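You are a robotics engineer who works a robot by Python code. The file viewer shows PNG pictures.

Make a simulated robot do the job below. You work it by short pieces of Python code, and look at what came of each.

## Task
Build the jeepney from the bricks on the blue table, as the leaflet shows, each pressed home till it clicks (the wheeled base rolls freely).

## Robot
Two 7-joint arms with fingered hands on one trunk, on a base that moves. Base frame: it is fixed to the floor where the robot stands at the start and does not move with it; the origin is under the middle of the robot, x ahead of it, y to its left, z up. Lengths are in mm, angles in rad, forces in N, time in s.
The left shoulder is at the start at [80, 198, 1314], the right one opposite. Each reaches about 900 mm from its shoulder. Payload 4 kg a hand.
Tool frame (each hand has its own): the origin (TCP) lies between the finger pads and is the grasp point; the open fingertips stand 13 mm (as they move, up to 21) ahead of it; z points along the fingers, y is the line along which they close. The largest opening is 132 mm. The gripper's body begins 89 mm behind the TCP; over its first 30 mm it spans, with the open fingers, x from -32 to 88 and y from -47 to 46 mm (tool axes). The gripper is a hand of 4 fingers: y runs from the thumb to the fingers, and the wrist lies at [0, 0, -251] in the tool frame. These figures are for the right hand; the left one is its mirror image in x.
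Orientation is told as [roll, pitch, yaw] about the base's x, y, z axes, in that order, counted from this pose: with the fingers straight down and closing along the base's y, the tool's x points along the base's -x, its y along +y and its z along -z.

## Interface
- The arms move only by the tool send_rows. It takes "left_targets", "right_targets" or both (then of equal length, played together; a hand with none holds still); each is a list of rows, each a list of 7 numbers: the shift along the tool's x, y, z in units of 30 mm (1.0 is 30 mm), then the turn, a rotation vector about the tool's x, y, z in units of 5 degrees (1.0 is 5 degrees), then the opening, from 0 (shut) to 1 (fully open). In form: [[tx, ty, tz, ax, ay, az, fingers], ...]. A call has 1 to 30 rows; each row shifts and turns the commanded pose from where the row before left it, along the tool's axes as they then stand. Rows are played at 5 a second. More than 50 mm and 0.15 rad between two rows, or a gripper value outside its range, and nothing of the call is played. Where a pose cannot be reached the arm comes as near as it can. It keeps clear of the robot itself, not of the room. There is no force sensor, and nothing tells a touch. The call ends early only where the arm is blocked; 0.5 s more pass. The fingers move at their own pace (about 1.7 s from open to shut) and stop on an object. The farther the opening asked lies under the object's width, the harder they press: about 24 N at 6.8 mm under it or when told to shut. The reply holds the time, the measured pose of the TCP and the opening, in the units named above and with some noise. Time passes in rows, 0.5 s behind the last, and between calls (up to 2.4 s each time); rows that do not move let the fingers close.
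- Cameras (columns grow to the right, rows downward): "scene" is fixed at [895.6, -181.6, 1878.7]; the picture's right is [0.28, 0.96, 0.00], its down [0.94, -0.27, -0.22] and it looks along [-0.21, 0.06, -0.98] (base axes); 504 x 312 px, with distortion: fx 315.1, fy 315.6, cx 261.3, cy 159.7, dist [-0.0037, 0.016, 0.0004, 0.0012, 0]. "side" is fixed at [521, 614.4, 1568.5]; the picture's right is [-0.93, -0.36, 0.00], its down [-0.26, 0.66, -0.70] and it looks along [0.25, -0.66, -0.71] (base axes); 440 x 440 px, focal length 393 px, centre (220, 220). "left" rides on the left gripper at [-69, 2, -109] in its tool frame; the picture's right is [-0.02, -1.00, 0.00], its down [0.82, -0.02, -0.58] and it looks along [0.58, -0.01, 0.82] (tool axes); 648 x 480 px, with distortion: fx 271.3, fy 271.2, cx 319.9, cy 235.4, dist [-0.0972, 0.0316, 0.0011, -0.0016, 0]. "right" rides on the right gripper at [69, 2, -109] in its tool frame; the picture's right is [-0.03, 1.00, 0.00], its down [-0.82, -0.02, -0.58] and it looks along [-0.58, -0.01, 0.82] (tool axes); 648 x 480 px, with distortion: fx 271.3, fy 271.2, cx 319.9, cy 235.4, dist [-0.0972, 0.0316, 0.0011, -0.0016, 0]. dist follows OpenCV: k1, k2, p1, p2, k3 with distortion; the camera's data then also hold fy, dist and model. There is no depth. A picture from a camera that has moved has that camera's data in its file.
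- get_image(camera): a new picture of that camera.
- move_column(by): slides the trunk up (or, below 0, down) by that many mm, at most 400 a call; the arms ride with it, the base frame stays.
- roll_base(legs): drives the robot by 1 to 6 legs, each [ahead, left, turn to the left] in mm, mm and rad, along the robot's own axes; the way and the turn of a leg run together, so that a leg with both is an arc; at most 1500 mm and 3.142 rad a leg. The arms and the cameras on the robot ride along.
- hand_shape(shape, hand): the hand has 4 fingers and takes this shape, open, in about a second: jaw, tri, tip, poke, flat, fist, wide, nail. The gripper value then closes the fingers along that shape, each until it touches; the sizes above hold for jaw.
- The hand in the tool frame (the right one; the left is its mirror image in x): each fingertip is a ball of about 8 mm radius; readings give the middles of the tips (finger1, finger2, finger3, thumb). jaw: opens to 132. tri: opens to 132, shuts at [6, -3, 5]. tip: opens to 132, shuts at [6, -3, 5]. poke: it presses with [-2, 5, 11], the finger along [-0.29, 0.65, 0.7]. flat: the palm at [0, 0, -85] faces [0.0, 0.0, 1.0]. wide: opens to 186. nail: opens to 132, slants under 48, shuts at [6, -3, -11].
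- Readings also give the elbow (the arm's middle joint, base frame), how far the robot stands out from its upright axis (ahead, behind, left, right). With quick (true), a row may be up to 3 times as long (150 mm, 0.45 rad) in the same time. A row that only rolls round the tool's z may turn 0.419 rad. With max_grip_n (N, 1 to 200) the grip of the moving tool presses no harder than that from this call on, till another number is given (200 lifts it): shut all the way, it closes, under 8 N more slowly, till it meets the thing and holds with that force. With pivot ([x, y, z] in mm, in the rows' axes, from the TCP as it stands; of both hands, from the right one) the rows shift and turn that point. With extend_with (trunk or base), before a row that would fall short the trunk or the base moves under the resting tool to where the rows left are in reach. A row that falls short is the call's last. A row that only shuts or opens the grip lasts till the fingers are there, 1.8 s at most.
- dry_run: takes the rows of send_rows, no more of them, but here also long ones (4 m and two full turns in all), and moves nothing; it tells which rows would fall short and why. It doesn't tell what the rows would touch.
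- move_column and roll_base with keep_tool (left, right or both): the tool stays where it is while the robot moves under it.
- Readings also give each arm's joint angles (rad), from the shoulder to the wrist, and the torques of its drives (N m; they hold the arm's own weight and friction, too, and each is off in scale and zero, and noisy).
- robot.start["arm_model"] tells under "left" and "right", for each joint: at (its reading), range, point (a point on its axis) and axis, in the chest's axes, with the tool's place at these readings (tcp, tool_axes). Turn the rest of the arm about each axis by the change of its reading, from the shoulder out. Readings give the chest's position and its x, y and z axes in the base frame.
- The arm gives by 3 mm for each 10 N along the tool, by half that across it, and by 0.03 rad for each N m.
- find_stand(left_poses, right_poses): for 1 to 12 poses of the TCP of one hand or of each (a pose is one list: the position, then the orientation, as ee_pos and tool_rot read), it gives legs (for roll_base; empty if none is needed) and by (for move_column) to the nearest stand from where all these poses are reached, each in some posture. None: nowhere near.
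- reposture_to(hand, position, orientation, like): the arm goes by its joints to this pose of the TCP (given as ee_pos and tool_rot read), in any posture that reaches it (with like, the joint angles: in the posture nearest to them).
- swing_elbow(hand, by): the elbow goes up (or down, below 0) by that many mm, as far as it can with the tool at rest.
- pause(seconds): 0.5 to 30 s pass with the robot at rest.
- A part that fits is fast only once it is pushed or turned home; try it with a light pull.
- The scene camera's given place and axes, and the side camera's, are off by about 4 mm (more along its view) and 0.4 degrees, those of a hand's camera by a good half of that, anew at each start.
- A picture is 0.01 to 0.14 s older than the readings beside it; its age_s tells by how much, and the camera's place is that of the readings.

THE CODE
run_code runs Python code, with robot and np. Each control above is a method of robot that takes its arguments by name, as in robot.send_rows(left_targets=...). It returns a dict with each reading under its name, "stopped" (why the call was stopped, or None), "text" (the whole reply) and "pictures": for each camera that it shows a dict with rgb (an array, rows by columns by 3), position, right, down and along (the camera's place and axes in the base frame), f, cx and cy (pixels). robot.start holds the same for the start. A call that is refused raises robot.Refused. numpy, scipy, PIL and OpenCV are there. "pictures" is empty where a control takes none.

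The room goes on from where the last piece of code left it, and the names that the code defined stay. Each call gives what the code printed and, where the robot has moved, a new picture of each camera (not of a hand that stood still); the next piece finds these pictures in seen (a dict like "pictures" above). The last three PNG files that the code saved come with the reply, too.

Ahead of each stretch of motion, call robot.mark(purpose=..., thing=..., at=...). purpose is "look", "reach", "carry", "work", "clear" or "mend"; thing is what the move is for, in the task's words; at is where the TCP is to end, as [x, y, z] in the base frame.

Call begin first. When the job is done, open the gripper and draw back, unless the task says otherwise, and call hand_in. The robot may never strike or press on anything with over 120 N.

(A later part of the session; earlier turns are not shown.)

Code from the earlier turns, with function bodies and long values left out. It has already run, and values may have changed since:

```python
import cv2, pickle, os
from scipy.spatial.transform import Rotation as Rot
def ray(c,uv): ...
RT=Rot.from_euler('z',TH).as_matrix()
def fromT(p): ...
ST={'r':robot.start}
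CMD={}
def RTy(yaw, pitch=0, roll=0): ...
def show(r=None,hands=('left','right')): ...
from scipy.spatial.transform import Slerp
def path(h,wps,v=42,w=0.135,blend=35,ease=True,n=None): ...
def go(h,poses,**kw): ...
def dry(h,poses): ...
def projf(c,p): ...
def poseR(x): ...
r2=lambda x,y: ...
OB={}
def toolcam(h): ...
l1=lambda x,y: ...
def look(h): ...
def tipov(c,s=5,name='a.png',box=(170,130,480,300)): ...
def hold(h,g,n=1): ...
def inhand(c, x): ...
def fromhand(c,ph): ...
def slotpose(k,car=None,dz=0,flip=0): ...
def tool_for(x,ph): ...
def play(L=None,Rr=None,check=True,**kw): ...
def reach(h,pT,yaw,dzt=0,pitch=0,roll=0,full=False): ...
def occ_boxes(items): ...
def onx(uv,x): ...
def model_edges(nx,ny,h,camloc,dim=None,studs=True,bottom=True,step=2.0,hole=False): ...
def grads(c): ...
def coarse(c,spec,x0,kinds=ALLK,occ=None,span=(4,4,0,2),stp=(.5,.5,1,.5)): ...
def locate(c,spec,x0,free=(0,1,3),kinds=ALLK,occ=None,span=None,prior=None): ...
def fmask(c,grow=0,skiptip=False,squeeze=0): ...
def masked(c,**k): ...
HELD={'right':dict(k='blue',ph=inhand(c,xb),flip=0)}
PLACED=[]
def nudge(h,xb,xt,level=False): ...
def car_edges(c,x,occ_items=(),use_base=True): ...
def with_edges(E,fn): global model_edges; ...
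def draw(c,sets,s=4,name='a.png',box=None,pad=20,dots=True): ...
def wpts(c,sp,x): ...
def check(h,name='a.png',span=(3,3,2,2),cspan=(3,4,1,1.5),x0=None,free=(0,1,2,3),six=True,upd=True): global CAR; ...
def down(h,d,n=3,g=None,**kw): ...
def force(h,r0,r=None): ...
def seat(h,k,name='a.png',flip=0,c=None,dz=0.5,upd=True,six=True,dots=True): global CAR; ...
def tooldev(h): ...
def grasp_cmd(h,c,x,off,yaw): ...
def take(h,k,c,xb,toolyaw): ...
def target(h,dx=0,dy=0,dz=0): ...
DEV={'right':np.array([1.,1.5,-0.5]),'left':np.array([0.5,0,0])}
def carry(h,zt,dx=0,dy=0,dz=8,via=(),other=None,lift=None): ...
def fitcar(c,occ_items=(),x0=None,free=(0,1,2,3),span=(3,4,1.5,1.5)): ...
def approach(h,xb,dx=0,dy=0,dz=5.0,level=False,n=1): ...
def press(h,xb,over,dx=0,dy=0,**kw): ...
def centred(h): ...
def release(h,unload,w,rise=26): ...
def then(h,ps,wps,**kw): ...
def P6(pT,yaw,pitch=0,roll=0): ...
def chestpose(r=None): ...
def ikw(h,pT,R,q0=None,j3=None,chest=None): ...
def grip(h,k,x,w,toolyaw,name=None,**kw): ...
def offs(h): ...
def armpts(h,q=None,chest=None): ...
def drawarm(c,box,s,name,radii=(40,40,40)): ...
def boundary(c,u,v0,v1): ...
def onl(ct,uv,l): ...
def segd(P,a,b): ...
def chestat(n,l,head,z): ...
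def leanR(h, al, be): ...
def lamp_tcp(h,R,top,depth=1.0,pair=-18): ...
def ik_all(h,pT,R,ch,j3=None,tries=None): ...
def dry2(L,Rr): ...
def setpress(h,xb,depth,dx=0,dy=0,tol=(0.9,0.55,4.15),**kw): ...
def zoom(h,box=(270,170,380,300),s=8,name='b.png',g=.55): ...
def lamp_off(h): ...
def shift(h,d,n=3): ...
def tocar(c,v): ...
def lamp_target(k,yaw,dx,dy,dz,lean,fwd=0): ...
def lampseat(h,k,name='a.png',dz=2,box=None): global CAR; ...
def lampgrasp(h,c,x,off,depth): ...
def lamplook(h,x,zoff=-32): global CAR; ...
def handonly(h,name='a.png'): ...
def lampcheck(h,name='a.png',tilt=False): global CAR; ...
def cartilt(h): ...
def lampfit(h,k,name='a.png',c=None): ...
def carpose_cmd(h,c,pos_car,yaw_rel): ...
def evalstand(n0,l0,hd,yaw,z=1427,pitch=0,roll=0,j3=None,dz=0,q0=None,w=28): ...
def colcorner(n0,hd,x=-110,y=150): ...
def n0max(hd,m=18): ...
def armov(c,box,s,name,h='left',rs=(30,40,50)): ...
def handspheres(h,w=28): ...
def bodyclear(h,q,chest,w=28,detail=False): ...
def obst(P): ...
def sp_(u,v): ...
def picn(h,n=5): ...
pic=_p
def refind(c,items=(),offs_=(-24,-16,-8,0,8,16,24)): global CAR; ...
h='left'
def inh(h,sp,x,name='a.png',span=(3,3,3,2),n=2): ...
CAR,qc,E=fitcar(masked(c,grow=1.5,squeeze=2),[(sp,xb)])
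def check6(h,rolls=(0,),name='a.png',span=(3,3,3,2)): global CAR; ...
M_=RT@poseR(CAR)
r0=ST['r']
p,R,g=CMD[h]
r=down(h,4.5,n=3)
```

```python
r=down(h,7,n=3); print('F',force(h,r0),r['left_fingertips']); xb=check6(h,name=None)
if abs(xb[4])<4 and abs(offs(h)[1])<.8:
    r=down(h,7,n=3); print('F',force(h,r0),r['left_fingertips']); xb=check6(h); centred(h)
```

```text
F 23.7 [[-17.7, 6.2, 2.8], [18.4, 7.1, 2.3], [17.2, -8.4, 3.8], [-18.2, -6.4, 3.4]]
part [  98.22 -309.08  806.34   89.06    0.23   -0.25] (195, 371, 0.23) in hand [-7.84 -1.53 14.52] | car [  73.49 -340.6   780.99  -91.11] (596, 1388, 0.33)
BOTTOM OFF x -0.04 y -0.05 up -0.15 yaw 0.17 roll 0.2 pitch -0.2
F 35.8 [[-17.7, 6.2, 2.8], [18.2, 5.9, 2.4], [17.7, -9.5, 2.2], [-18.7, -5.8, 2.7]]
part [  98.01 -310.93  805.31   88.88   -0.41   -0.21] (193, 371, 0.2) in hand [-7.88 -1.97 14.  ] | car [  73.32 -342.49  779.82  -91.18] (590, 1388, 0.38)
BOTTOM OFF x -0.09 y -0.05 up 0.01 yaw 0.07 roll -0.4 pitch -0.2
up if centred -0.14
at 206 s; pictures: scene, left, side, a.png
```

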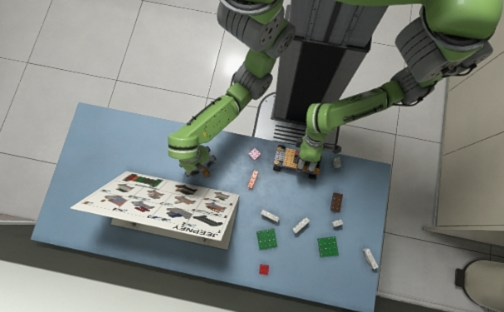

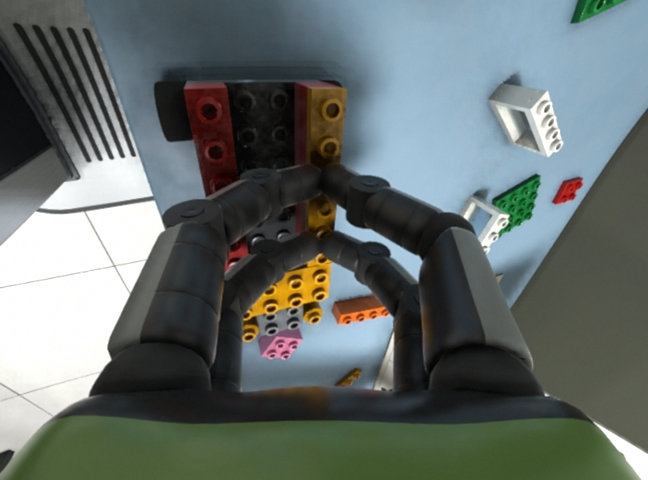

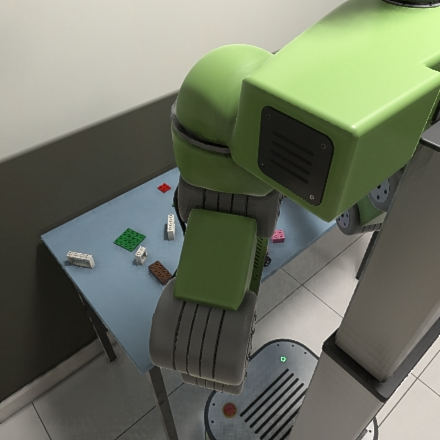

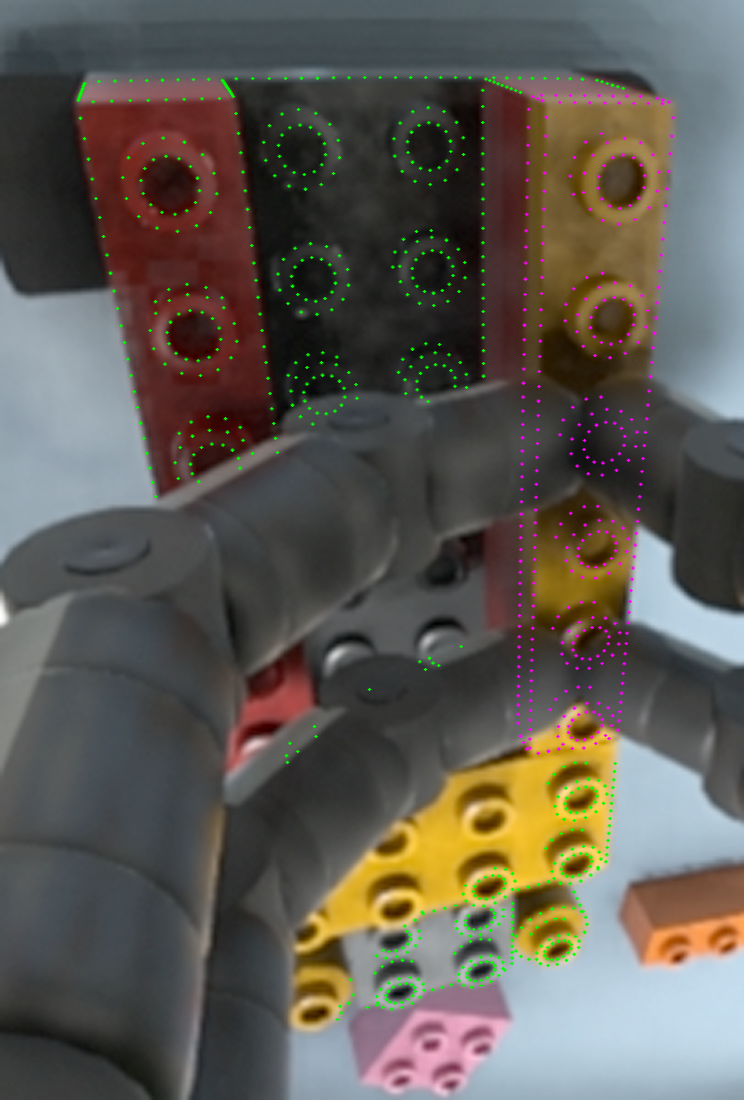

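```python
p,R,g=CMD[h]; PLACED.append('y16F'); Rv=RTy(100)
ps=[(p+[0,0,8],R,0),(p+[0,0,14],R,0),(p+[0,0,15],R,22/132),(p+[0,0,17],R,24/132),(p+[0,0,26],R,24/132)]
x3_=OB['W3'][1]
ps=then(h,ps,[(p+[0,0,50],None,None),(fromT([230,-170,860]),RTy(150),30/132),(fromT([x3_[0],x3_[1],845]),RTy(x3_[3]+180),36/132),(fromT([x3_[0],x3_[1],818]),None,None)],v=44,w=.145,blend=35)
print(len(ps),dry(h,ps))
robot.mark(purpose='clear',thing='yellow 1x6 plate',at=(p+[0,0,26]).tolist())
r=go(h,ps[:6],max_grip_n=200); c=seat(h,'y16F',six=True)
robot.mark(purpose='reach',thing='white windscreen',at=ps[-1][0].tolist())
r=go(h,ps[6:]); show()
robot.mark(purpose='reach',thing='yellow 1x6 plate',at=fromT([157,-678,760]).tolist())
r=robot.hand_shape(shape='nail',hand='right'); ST['r']=r; CMD['right'][2]=1; print(r['right_fingertips'],r['right_gripper_width'])
```

```text
24 every row is in reach
left fingertips at the last pose, as now bent (base frame): [[1069.0, 128.0, 813.0], [1105.0, 135.0, 813.0], [1102.0, 150.0, 813.0], [1066.0, 140.0, 813.0]]
car [  73.39 -339.99  781.69  -91.19] (598, 1419, 0.31) | y16F OFF car-x 0.13 car-y 0.03 up -0.45 yaw -0.20 tilt -0.76 0.01 (294, 373, 0.2) | up if centred -0.18 (295, 373, 0.24)
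t 212.3 stopped None
left T [346.5 -43.  815.9] rpyT [   0.06   -0.23 -141.35] w 35.5 dev [-1.7  0.8 -2.1] [-0.19  0.14  0.05] q [0.192, 0.136, 0.684, 1.065, 2.222, 2.416, 1.119]
right T [ 157.5 -675.4  784.9] rpyT [-0.06 -0.11 44.18] w 31.0 dev [ 0.2  0.8 -1.1] [ 0.04 -0.12 -0.33] q [0.503, -0.489, 0.775, 1.644, 2.164, 2.494, -0.67]
[[18.5, 73.8, 6.1], [-17.2, 73.1, 5.8], [-18.3, -72.7, 5.8], [19.0, -74.2, 5.6]] 125.1
at 213 s; pictures: scene, right, left, side, a.png
```

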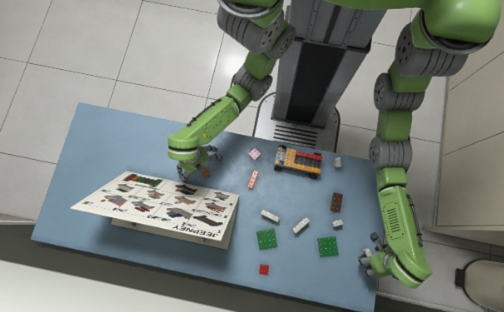

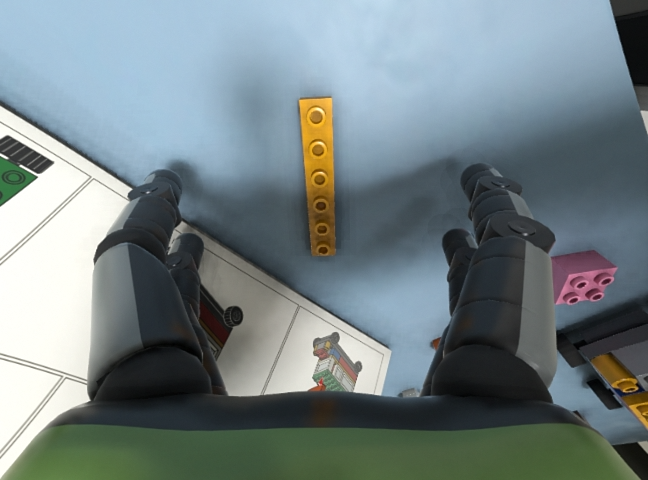

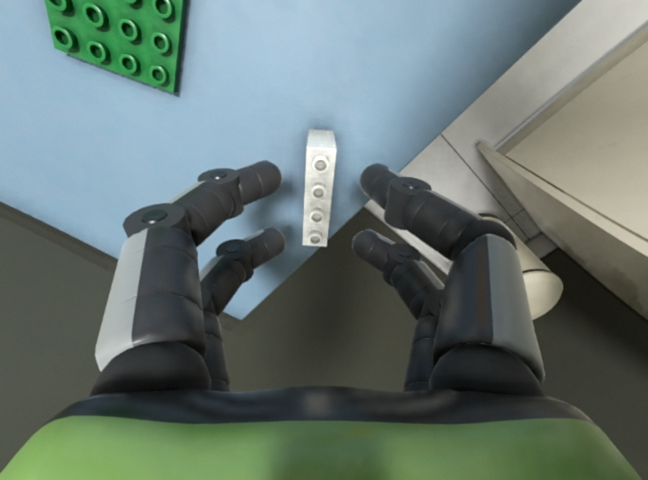

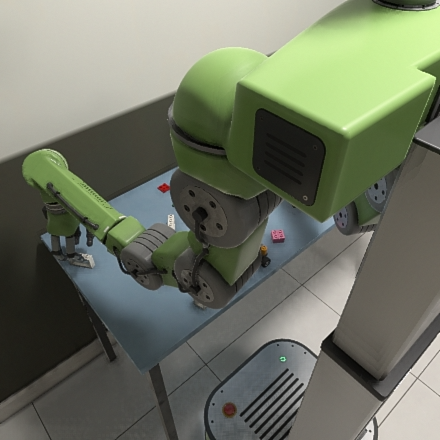

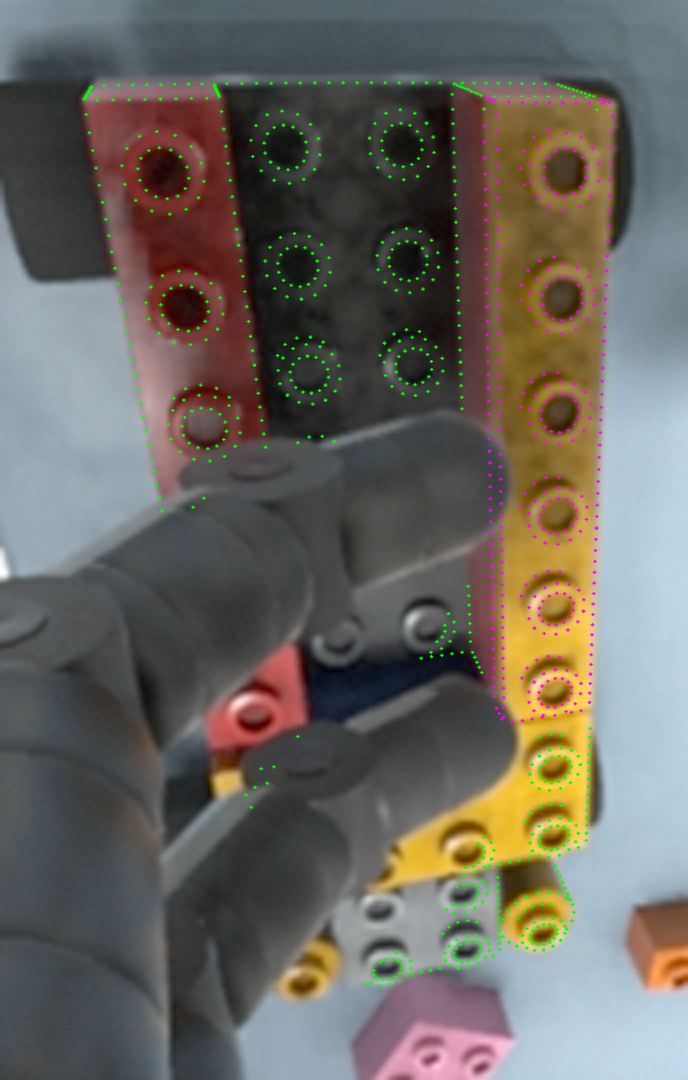

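```python
h='right'; sp=(6,1,6.4); x16=np.r_[156.9,-678.6,755.6,45.4,0,0]
c=pic(h); x16,q=locate(masked(c),sp,x16,free=(0,1,2,3),span=(3,3,2,2)); print(x16,q)
p,R=grasp_cmd(h,c,x16,(0,0.35,16),x16[3]); p0,R0,_=CMD[h]; sl=Slerp([0,1],Rot.from_matrix([R0,R]))
ps=[(p0+(p-p0)*u,sl(u).as_matrix(),g/132) for u,g in zip((0,0,0,.1,.3,.6,.85,1),(112,96,80,64,48,36,26,26))]
r=go(h,ps); show(hands=('right',)); print(r['right_fingertips']); c=pic(h); x16,q=locate(masked(c,grow=3),sp,x16,free=(0,1,2,3),span=(3,3,2,2)); print(x16,q,inhand(c,x16)[0]); zoom(h,box=(180,110,460,310),s=5,name='a.png',g=.6)
```

```text
[ 156.19 -678.71  754.9    45.47    0.      0.  ] (310, 316, 0.21)
t 216.6 stopped None
right T [ 156.8 -677.9  772.3] rpyT [ 0.06 -0.06 45.44] w 26.8 dev [ 0.1 -0.2  0.6] [ 0.04 -0.27 -0.15] q [0.504, -0.469, 0.726, 1.641, 2.208, 2.435, -0.648]
[[18.2, 19.2, -10.8], [-17.2, 19.1, -11.2], [-18.2, -20.1, -10.3], [19.2, -22.1, -10.8]]
[ 155.73 -677.68  755.9    45.38    0.      0.  ] (310, 315, 0.23) [ 0.48  0.14 16.66]
at 217 s; pictures: scene, right, side, a.png
```

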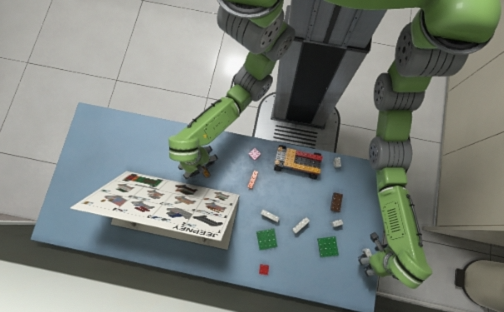

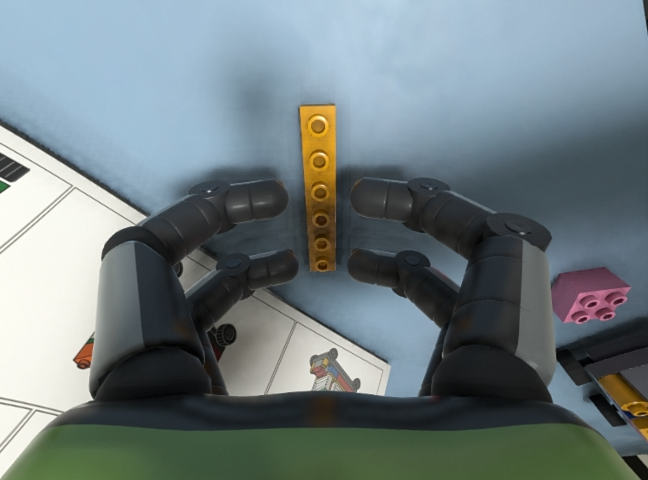

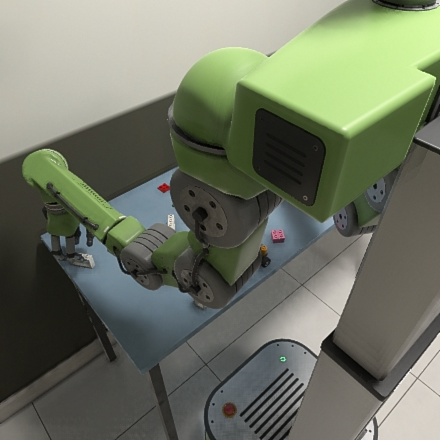

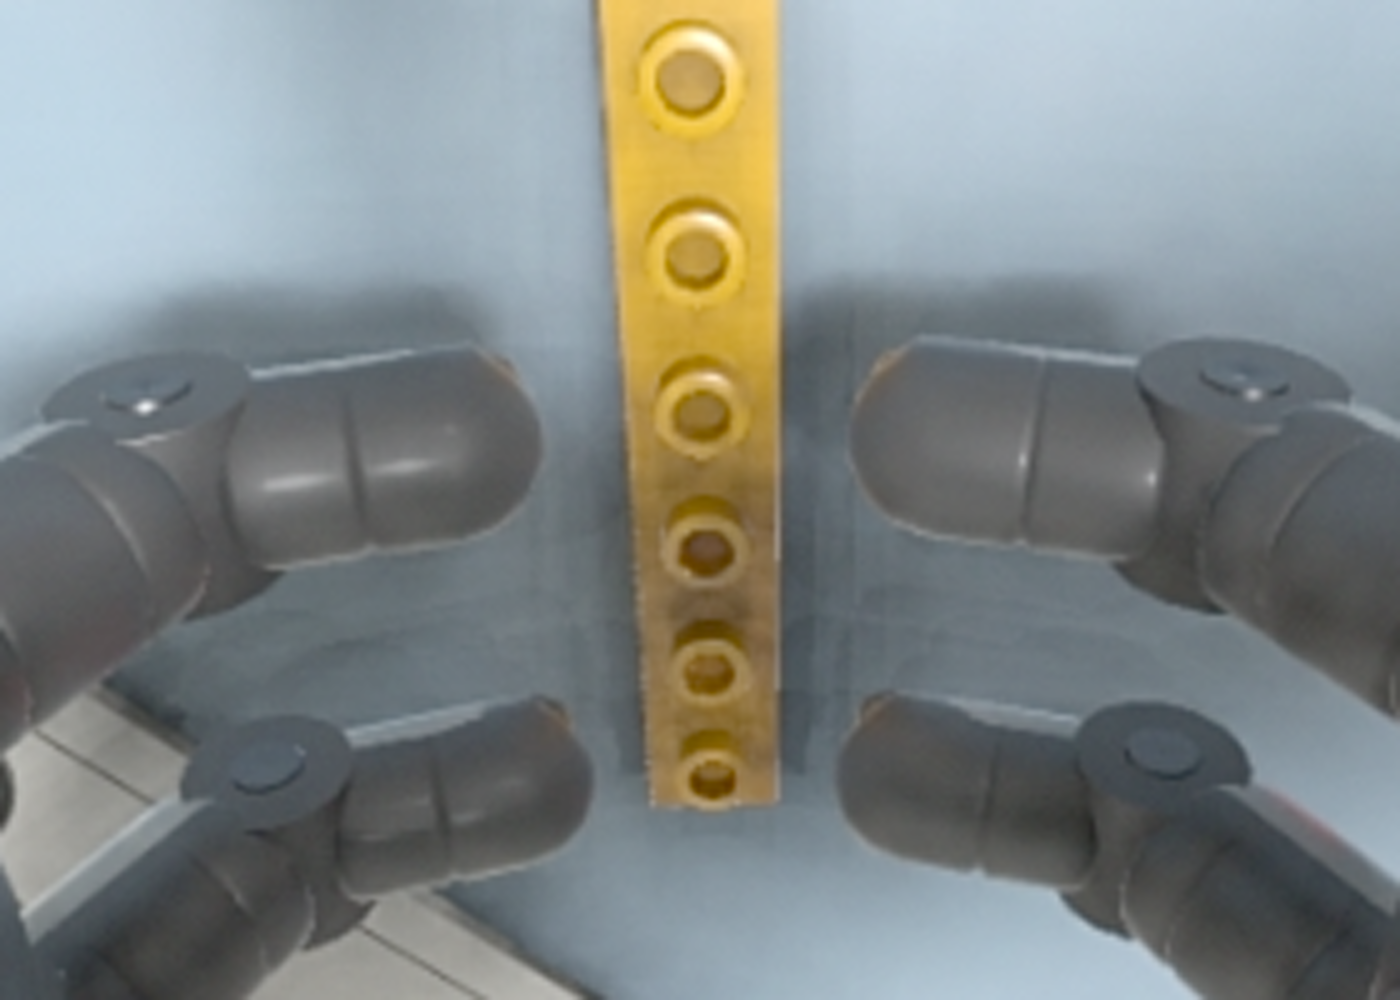

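```python
tc=toolcam('right')
def onx_(uv,x):
    v=ray(tc,np.array([uv],float))[0]; return tc['position']+v*(x-tc['position'][0])/v[0]
for uv,x in (((148,392),28),((1245,378),28),((268,770),-8),((1162,755),-8),((510,362),22),((882,355),22),((570,712),-14),((862,708),-14)): print(onx_((180+uv[0]/5-.4,110+uv[1]/5-.4),x))
print(onx_((522,229),29),onx_((128,238),29))
p,R=grasp_cmd(h,c,x16,(0,0.2,-7.7),x16[3]); rb=ST['r']; g=CMD[h][2]
r=go(h,[(p+[0,0,z],R,g) for z in (17,9,4,1,-.7)]); show(hands=('right',)); print(force(h,rb),r['right_fingertips']); c=pic(h); x16,q=locate(masked(c,grow=3),sp,x16,free=(0,1,2,3),span=(3,3,2,2)); print(x16,q,inhand(c,x16)[0]); zoom(h,box=(180,110,460,310),s=5,name='a.png',g=.6)
```

```text
[ 28.   -39.35 -19.37]
[ 28.    39.86 -21.38]
[ -8.   -37.81 -19.97]
[ -8.    40.16 -20.4 ]
[ 22.   -15.22  -2.66]
[22.   16.2  -3.03]
[-14.   -12.86  -5.13]
[-14.    15.73  -5.45]
[ 29.    55.6  -51.32] [ 29.   -51.08 -51.59]
t 217.8 stopped None
right T [ 156.6 -678.1  748.2] rpyT [ 0.34  0.52 45.38] w 25.1 dev [ 0.3 -0.   1.6] [-0.1   0.22 -0.16] q [0.503, -0.428, 0.639, 1.609, 2.29, 2.307, -0.557]
2.6 [[17.5, 21.2, -10.6], [-18.1, 20.5, -10.8], [-17.7, -20.9, -11.2], [19.2, -20.9, -10.8]]
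[ 156.53 -678.16  753.99   45.47    0.      0.  ] (310, 315, 0.2) [-0.25  1.22 -7.71]
at 218 s; pictures: scene, right, side, a.png
```

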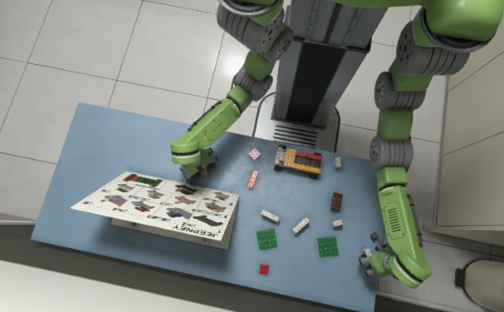

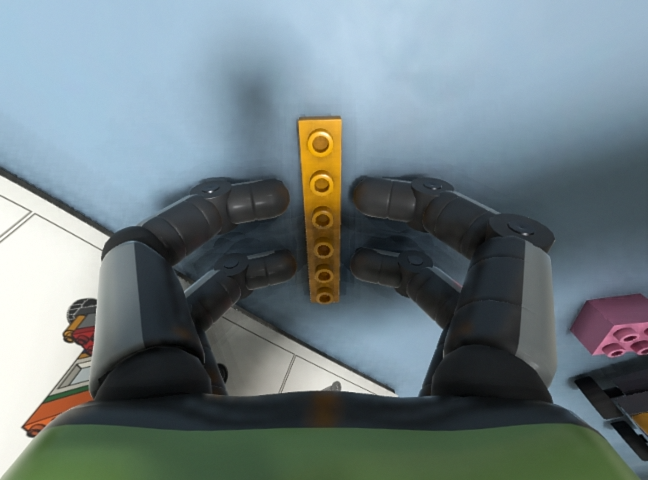

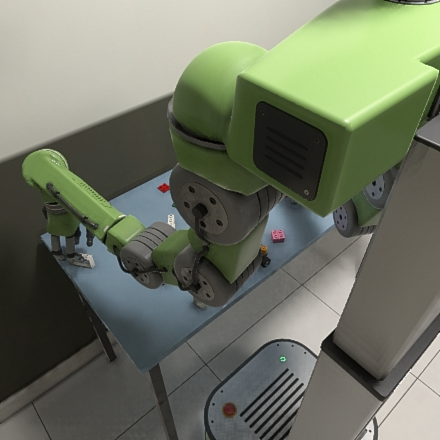

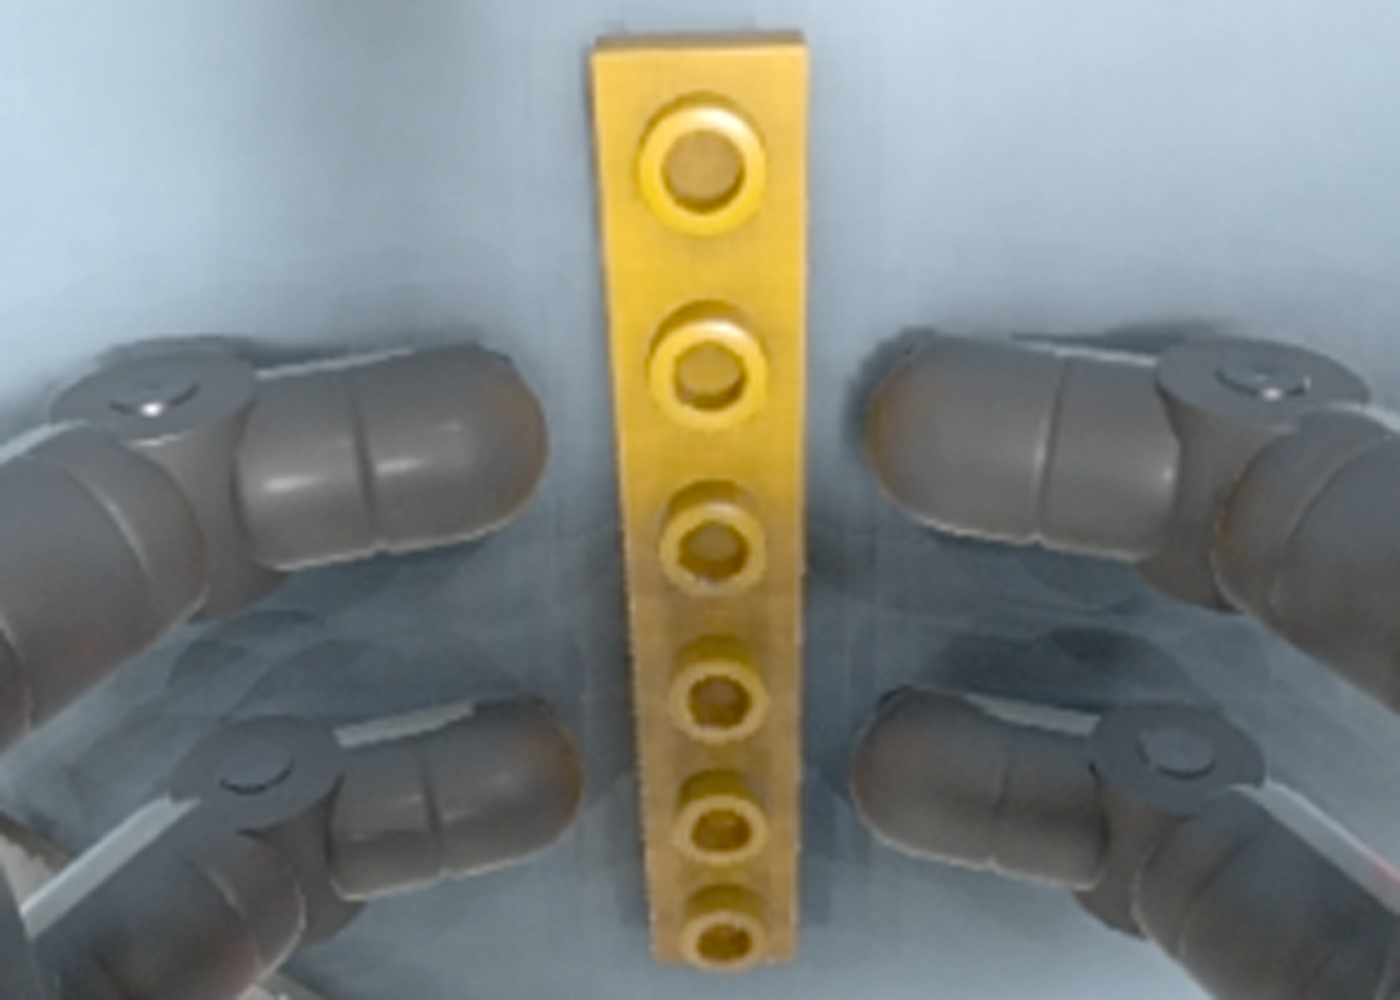

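```python
def fmask(c,grow=0,skiptip=False,squeeze=0):
    h=c['hand']; tc=toolcam(h); m=np.zeros((480,648),np.uint8); m[385:]=1
    tips=c.get('tips') or robot.start[h+'_fingertips']
    for t,sy in zip(tips,(1,1,-1,-1)):
        t=np.array(t,float); t[1]+=sy*squeeze; yt=t[1]*sy; bx=np.sign(t[0]+(1e-3))*18
        if t[2]<-5:
            j=np.array([bx,sy*(yt+19.5),t[2]-9.5]); k=np.array([bx,sy*(45+yt*.42),-51.])
        else:
            j=np.array([t[0]+(bx-t[0])*.22,sy*np.interp(yt,[0,26,37,74],[13,35,46,70]),t[2]-20]); k=np.array([t[0]+(bx-t[0])*.55,sy*np.interp(yt,[0,26,37,74],[36,48,55,60]),-44])
        b=np.array([bx,sy*36,-85.])
        for p,q,r0,r1 in ((t,j,8.3,9),(j,j,12,12),(j,k,10,11),(k,k,14,14),(k,b,12,13))[1 if skiptip else 0:]:
            for u in np.linspace(0,1,10):
                x=p+(q-p)*u; r=r0+(r1-r0)*u+grow
                d=x-tc['position']; d/=np.linalg.norm(d); e1=np.cross(d,[0,1,0.01]);e1/=np.linalg.norm(e1);e2=np.cross(d,e1)
                a=np.linspace(0,6.283,16)[:,None]; cv2.fillConvexPoly(m,projf(tc,x+r*(np.cos(a)*e1+np.sin(a)*e2)).round().astype(np.int32),1)
    return m>0
p,R,g=CMD[h]
r=go(h,[(p+R@[0,.5,0],R,0)]*6,max_grip_n=5); print(force(h,rb)); cR,x16,x6=inh(h,sp,x16,name='b.png')
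p=CMD[h][0]; robot.mark(purpose='carry',thing='yellow 1x6 plate',at=(p+[0,0,11]).tolist())
r=go(h,[(p+[0,0,z],R,0) for z in (3,7,11)]); cR,x1,x6=inh(h,sp,x16+[0,0,7,0,0,0],span=(3,3,5,2))
```

```text
2.8
right [ 156.86 -678.5   753.97   45.97] (296, 315, 0.2) tilt [-0.35 -0.06] in hand [ 0.01  0.23 -7.83] w 13.1 [[13.1, -11.2], [13.3, -11.2], [-14.2, -10.6], [-15.1, -12.2]]
right [ 157.87 -678.03  763.43   45.95] (283, 315, 0.22) tilt [-0.61  0.12] in hand [-0.13 -0.14 -5.22] w 12.1 [[11.8, -12.2], [13.8, -11.7], [-14.2, -10.6], [-14.6, -11.8]]
at 220 s; pictures: scene, right, side, b.png, a.png
```

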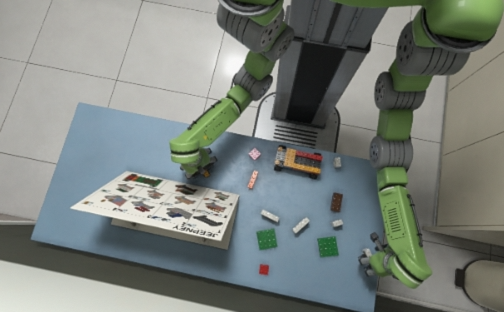

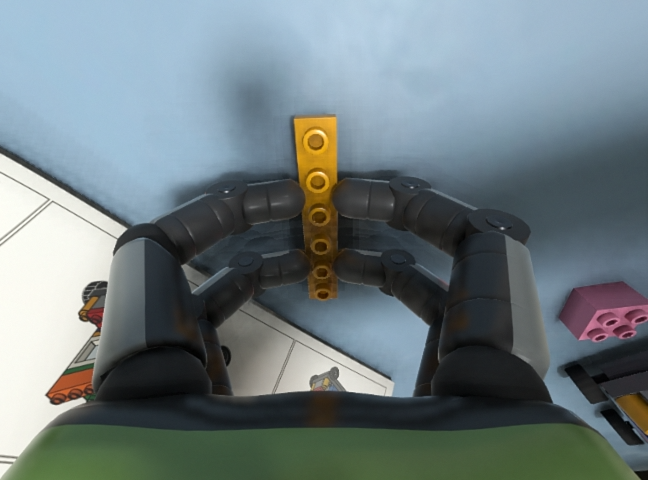

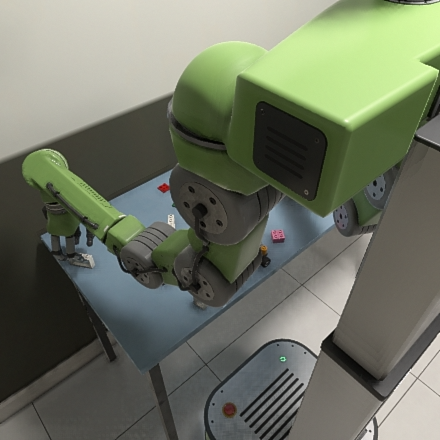

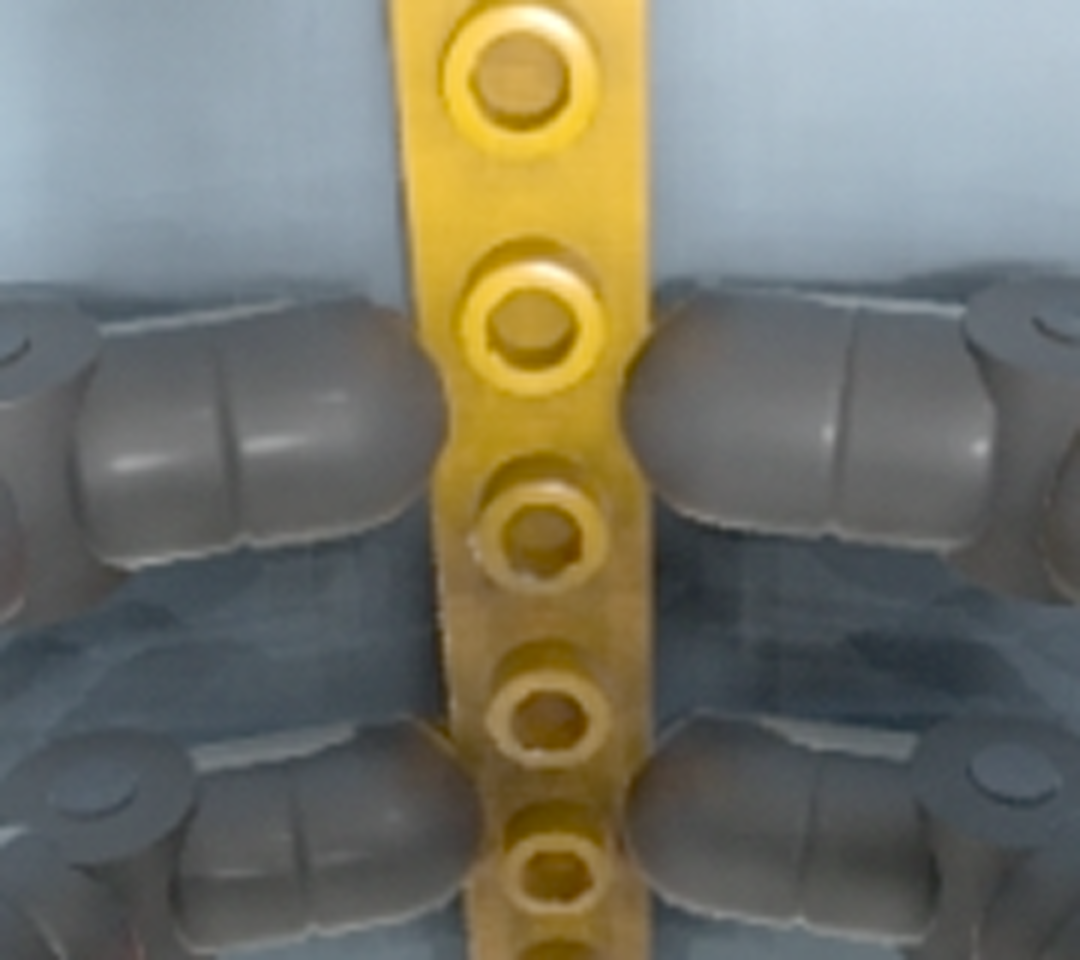

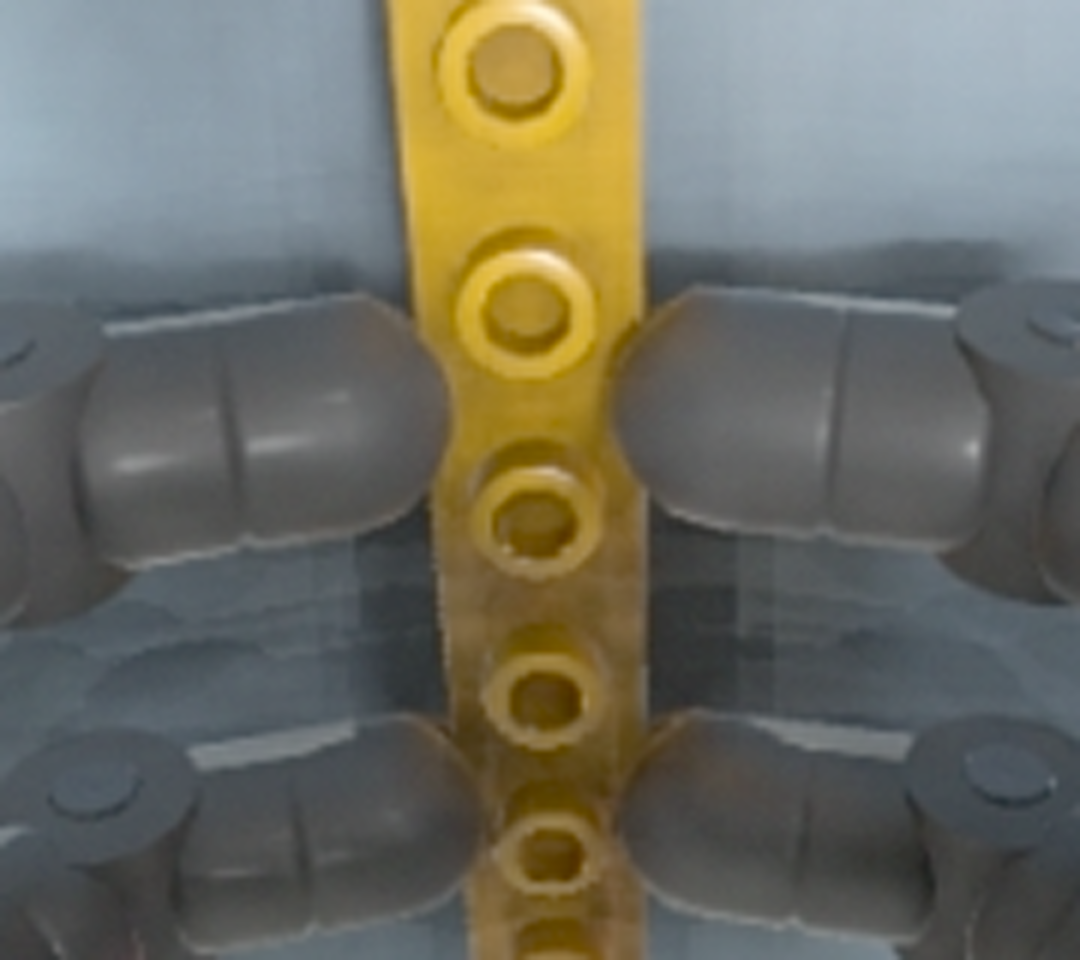

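```python
take(h,'y16N',cR,x1,90); DEV[h]=np.array([0,0,0.])
pT,R=tool_for(target(h,-3,0,9),HELD[h]['ph']); a=CMD[h][0]; sl=Slerp([0,1],Rot.from_matrix([CMD[h][1],R]))
ps=path(h,[(a+[0,0,35],None,None),(fromT([165,-560,828]),sl(.4).as_matrix(),None),(np.r_[pT[:2],836],R,None),(pT,R,None)],v=36,blend=30); print(len(ps),dry(h,ps))
robot.mark(purpose='carry',thing='yellow 1x6 plate',at=pT.tolist())
r=go(h,ps); show(hands=('right',)); print(r['right_fingertips']); xb=check6(h,rolls=(-10,0,10))
```

```text
flip (np.float64(1.7701954150369374), 180)
15 every row is in reach
right fingertips at the last pose, as now bent (base frame): [[682.0, 37.0, 823.0], [699.0, 69.0, 823.0], [723.0, 55.0, 822.0], [705.0, 23.0, 823.0]]
t 223.6 stopped None
right T [  49.2 -304.   812.1] rpyT [ 0.57  0.52 88.41] w 12.1 dev [-0.9  0.6  1. ] [-0.09  0.05  0.18] q [-0.951, -0.536, 0.771, 1.747, 2.04, 2.648, -0.11]
[[18.8, 11.8, -12.2], [-17.6, 13.8, -11.7], [-17.9, -12.2, -12.9], [18.7, -14.6, -11.8]]
part [  49.31 -303.88  817.14   89.09   -2.01    0.19] (274, 315, 0.22) in hand [-0.18 -0.12 -5.33] | car [  73.41 -337.14  780.96  -91.18] (668, 1473, 0.24)
BOTTOM OFF x -0.76 y -0.49 up 10.61 yaw 0.27 roll -2.0 pitch 0.2
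at 224 s; pictures: scene, right, side, a.png
```

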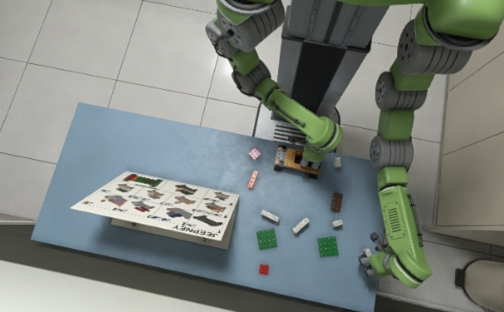

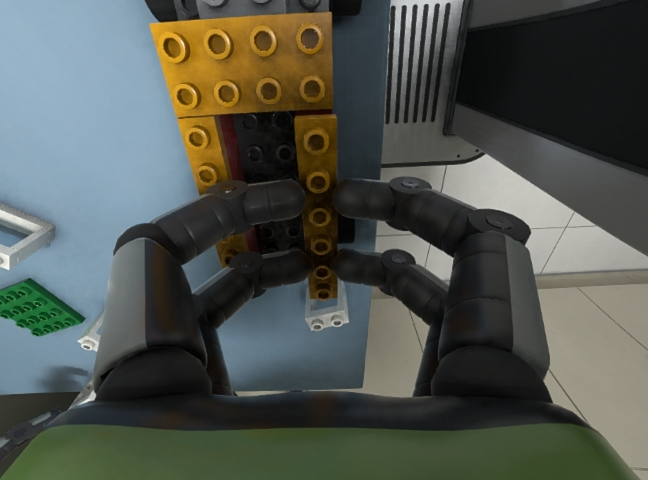

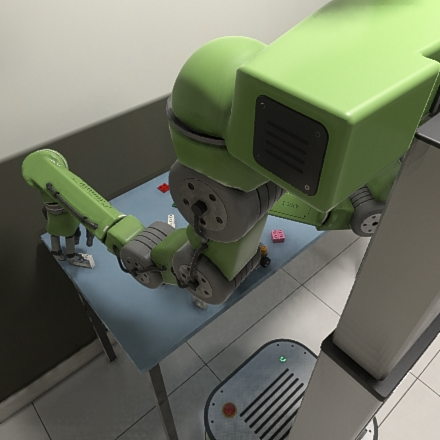

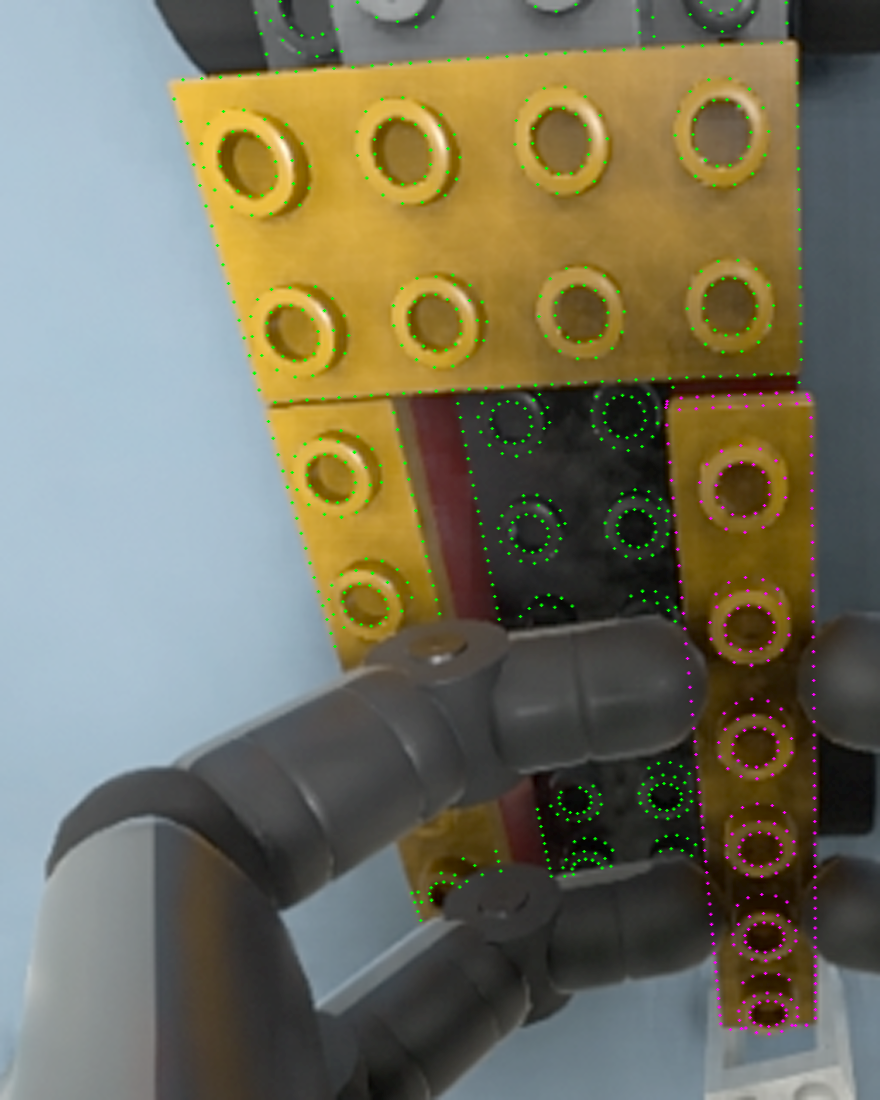

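```python
p,R,g=CMD[h]; M_=RT@poseR(CAR); r0=ST['r']; robot.mark(purpose='work',thing='yellow 1x6 plate',at=(p-[0,0,10]).tolist())
r=go(h,[(p+M_@d,R,g) for d in ([.3,.4,-2.2],[.4,.5,-4.2],[.4,.5,-5.2])]); xb=check6(h,name=None); o=offs(h)
p,R,g=CMD[h]; dd=np.array([-o[0]*.8-.1,-o[1]*.8,0]); dz=o[2]-2.2
r=go(h,[(p+M_@(dd*a)-[0,0,dz*b],R,g) for a,b in ((1,.15),(1,.55),(1,1))]); print('F',force(h,r0)); xb=check6(h)
```

```text
part [  50.44 -303.52  810.55   89.09   -2.22   -0.42] (272, 315, 0.22) in hand [-0.13 -0.14 -5.15] | car [  73.63 -336.64  780.41  -91.2 ] (622, 1468, 0.25)
BOTTOM OFF x -0.67 y 0.38 up 4.56 yaw 0.29 roll -2.2 pitch -0.4
F 2.0
part [  50.81 -303.87  810.23   88.84   -0.79    0.14] (269, 315, 0.22) in hand [-0.3  -0.08 -5.37] | car [  73.81 -336.51  781.42  -91.3 ] (592, 1464, 0.24)
BOTTOM OFF x -0.11 y 0.38 up 3.22 yaw 0.14 roll -0.8 pitch 0.1
at 226 s; pictures: scene, right, side, a.png
```

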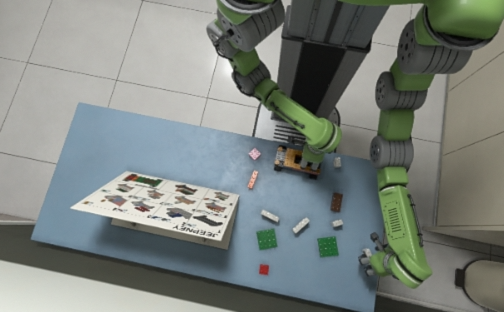

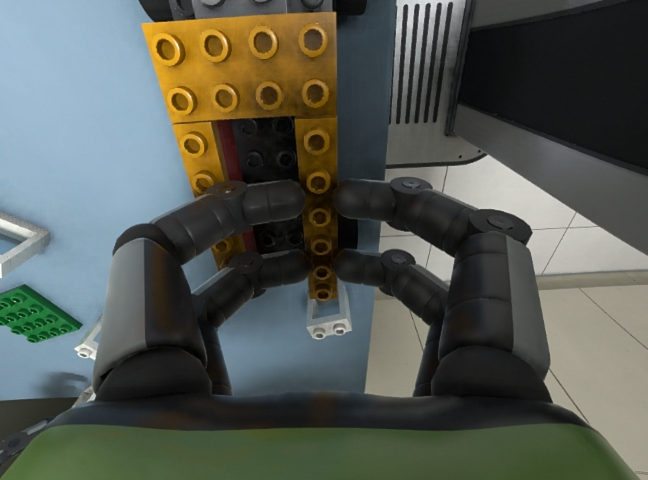

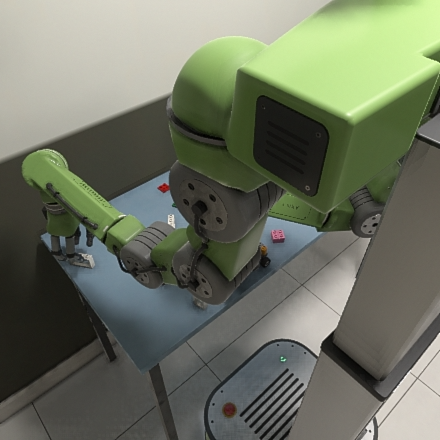

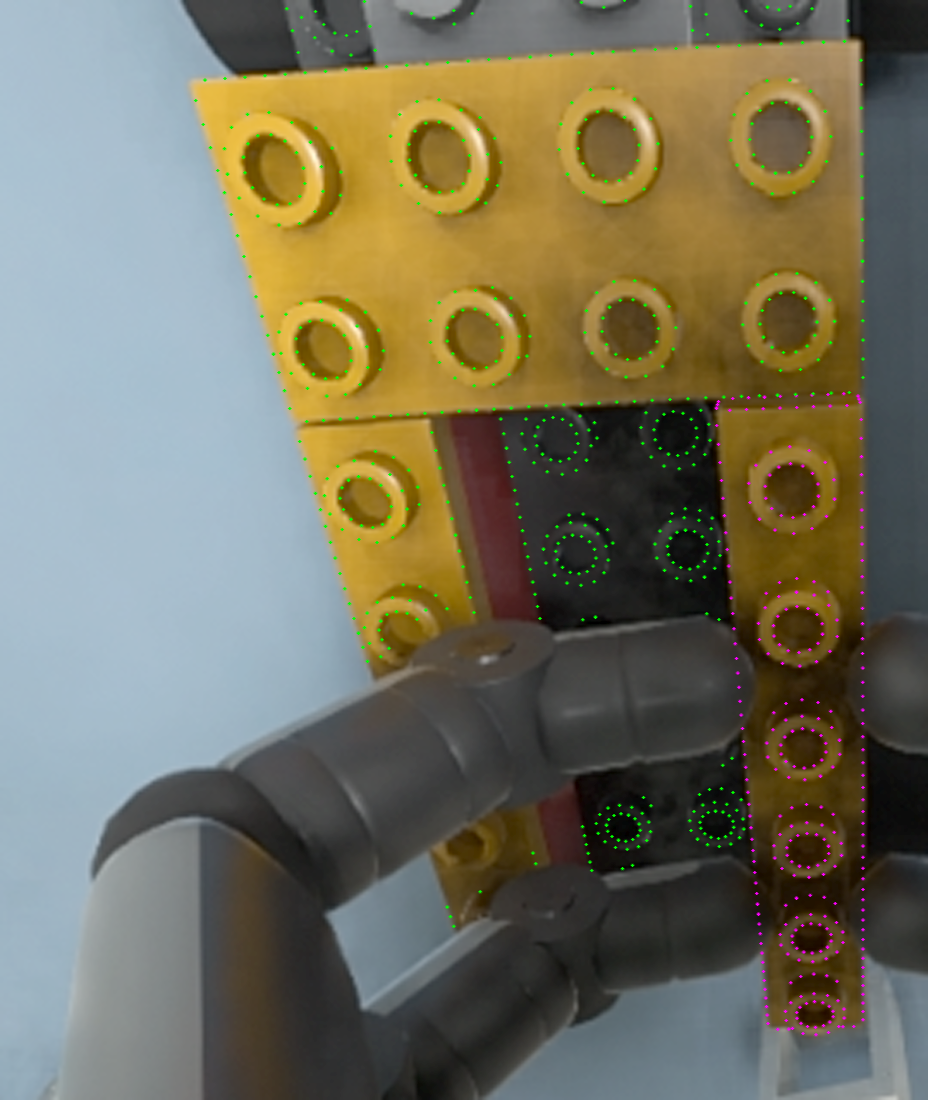

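```python
p,R,g=CMD[h]; p=p+M_@[0,-.3,0]
r=go(h,[(p-[0,0,z],R,g) for z in (2,4.5,7)],max_grip_n=16); print('F',force(h,r0),r['right_fingertips']); xb=check6(h,name=None)
if abs(xb[4])<4 and abs(offs(h)[1])<.9:
    r=down(h,9,n=3); print('F',force(h,r0),r['right_fingertips']); xb=check6(h,span=(3,3,4,2)); centred(h)
```

```text
F 14.1 [[18.6, 12.8, -13.7], [-17.6, 13.8, -11.7], [-17.9, -14.1, -12.1], [19.0, -14.7, -12.3]]
part [  49.36 -302.1   808.66   88.87    0.26   -0.17] (274, 315, 0.21) in hand [-0.32 -0.11 -6.02] | car [  72.21 -334.76  780.76  -91.24] (596, 1456, 0.24)
BOTTOM OFF x -0.15 y 0.42 up 2.34 yaw 0.10 roll 0.3 pitch -0.2
F 24.6 [[18.6, 12.8, -13.7], [-17.7, 13.0, -13.3], [-17.9, -14.1, -12.1], [18.9, -13.9, -13.6]]
part [  50.88 -300.75  805.89   88.74   -1.35   -0.17] (268, 315, 0.21) in hand [-0.36  0.26 -7.49] | car [  73.9  -333.49  780.71  -91.37] (588, 1463, 0.22)
BOTTOM OFF x -0.19 y 0.38 up -0.39 yaw 0.11 roll -1.3 pitch -0.2
up if centred -0.12
at 228 s; pictures: scene, right, side, a.png
```

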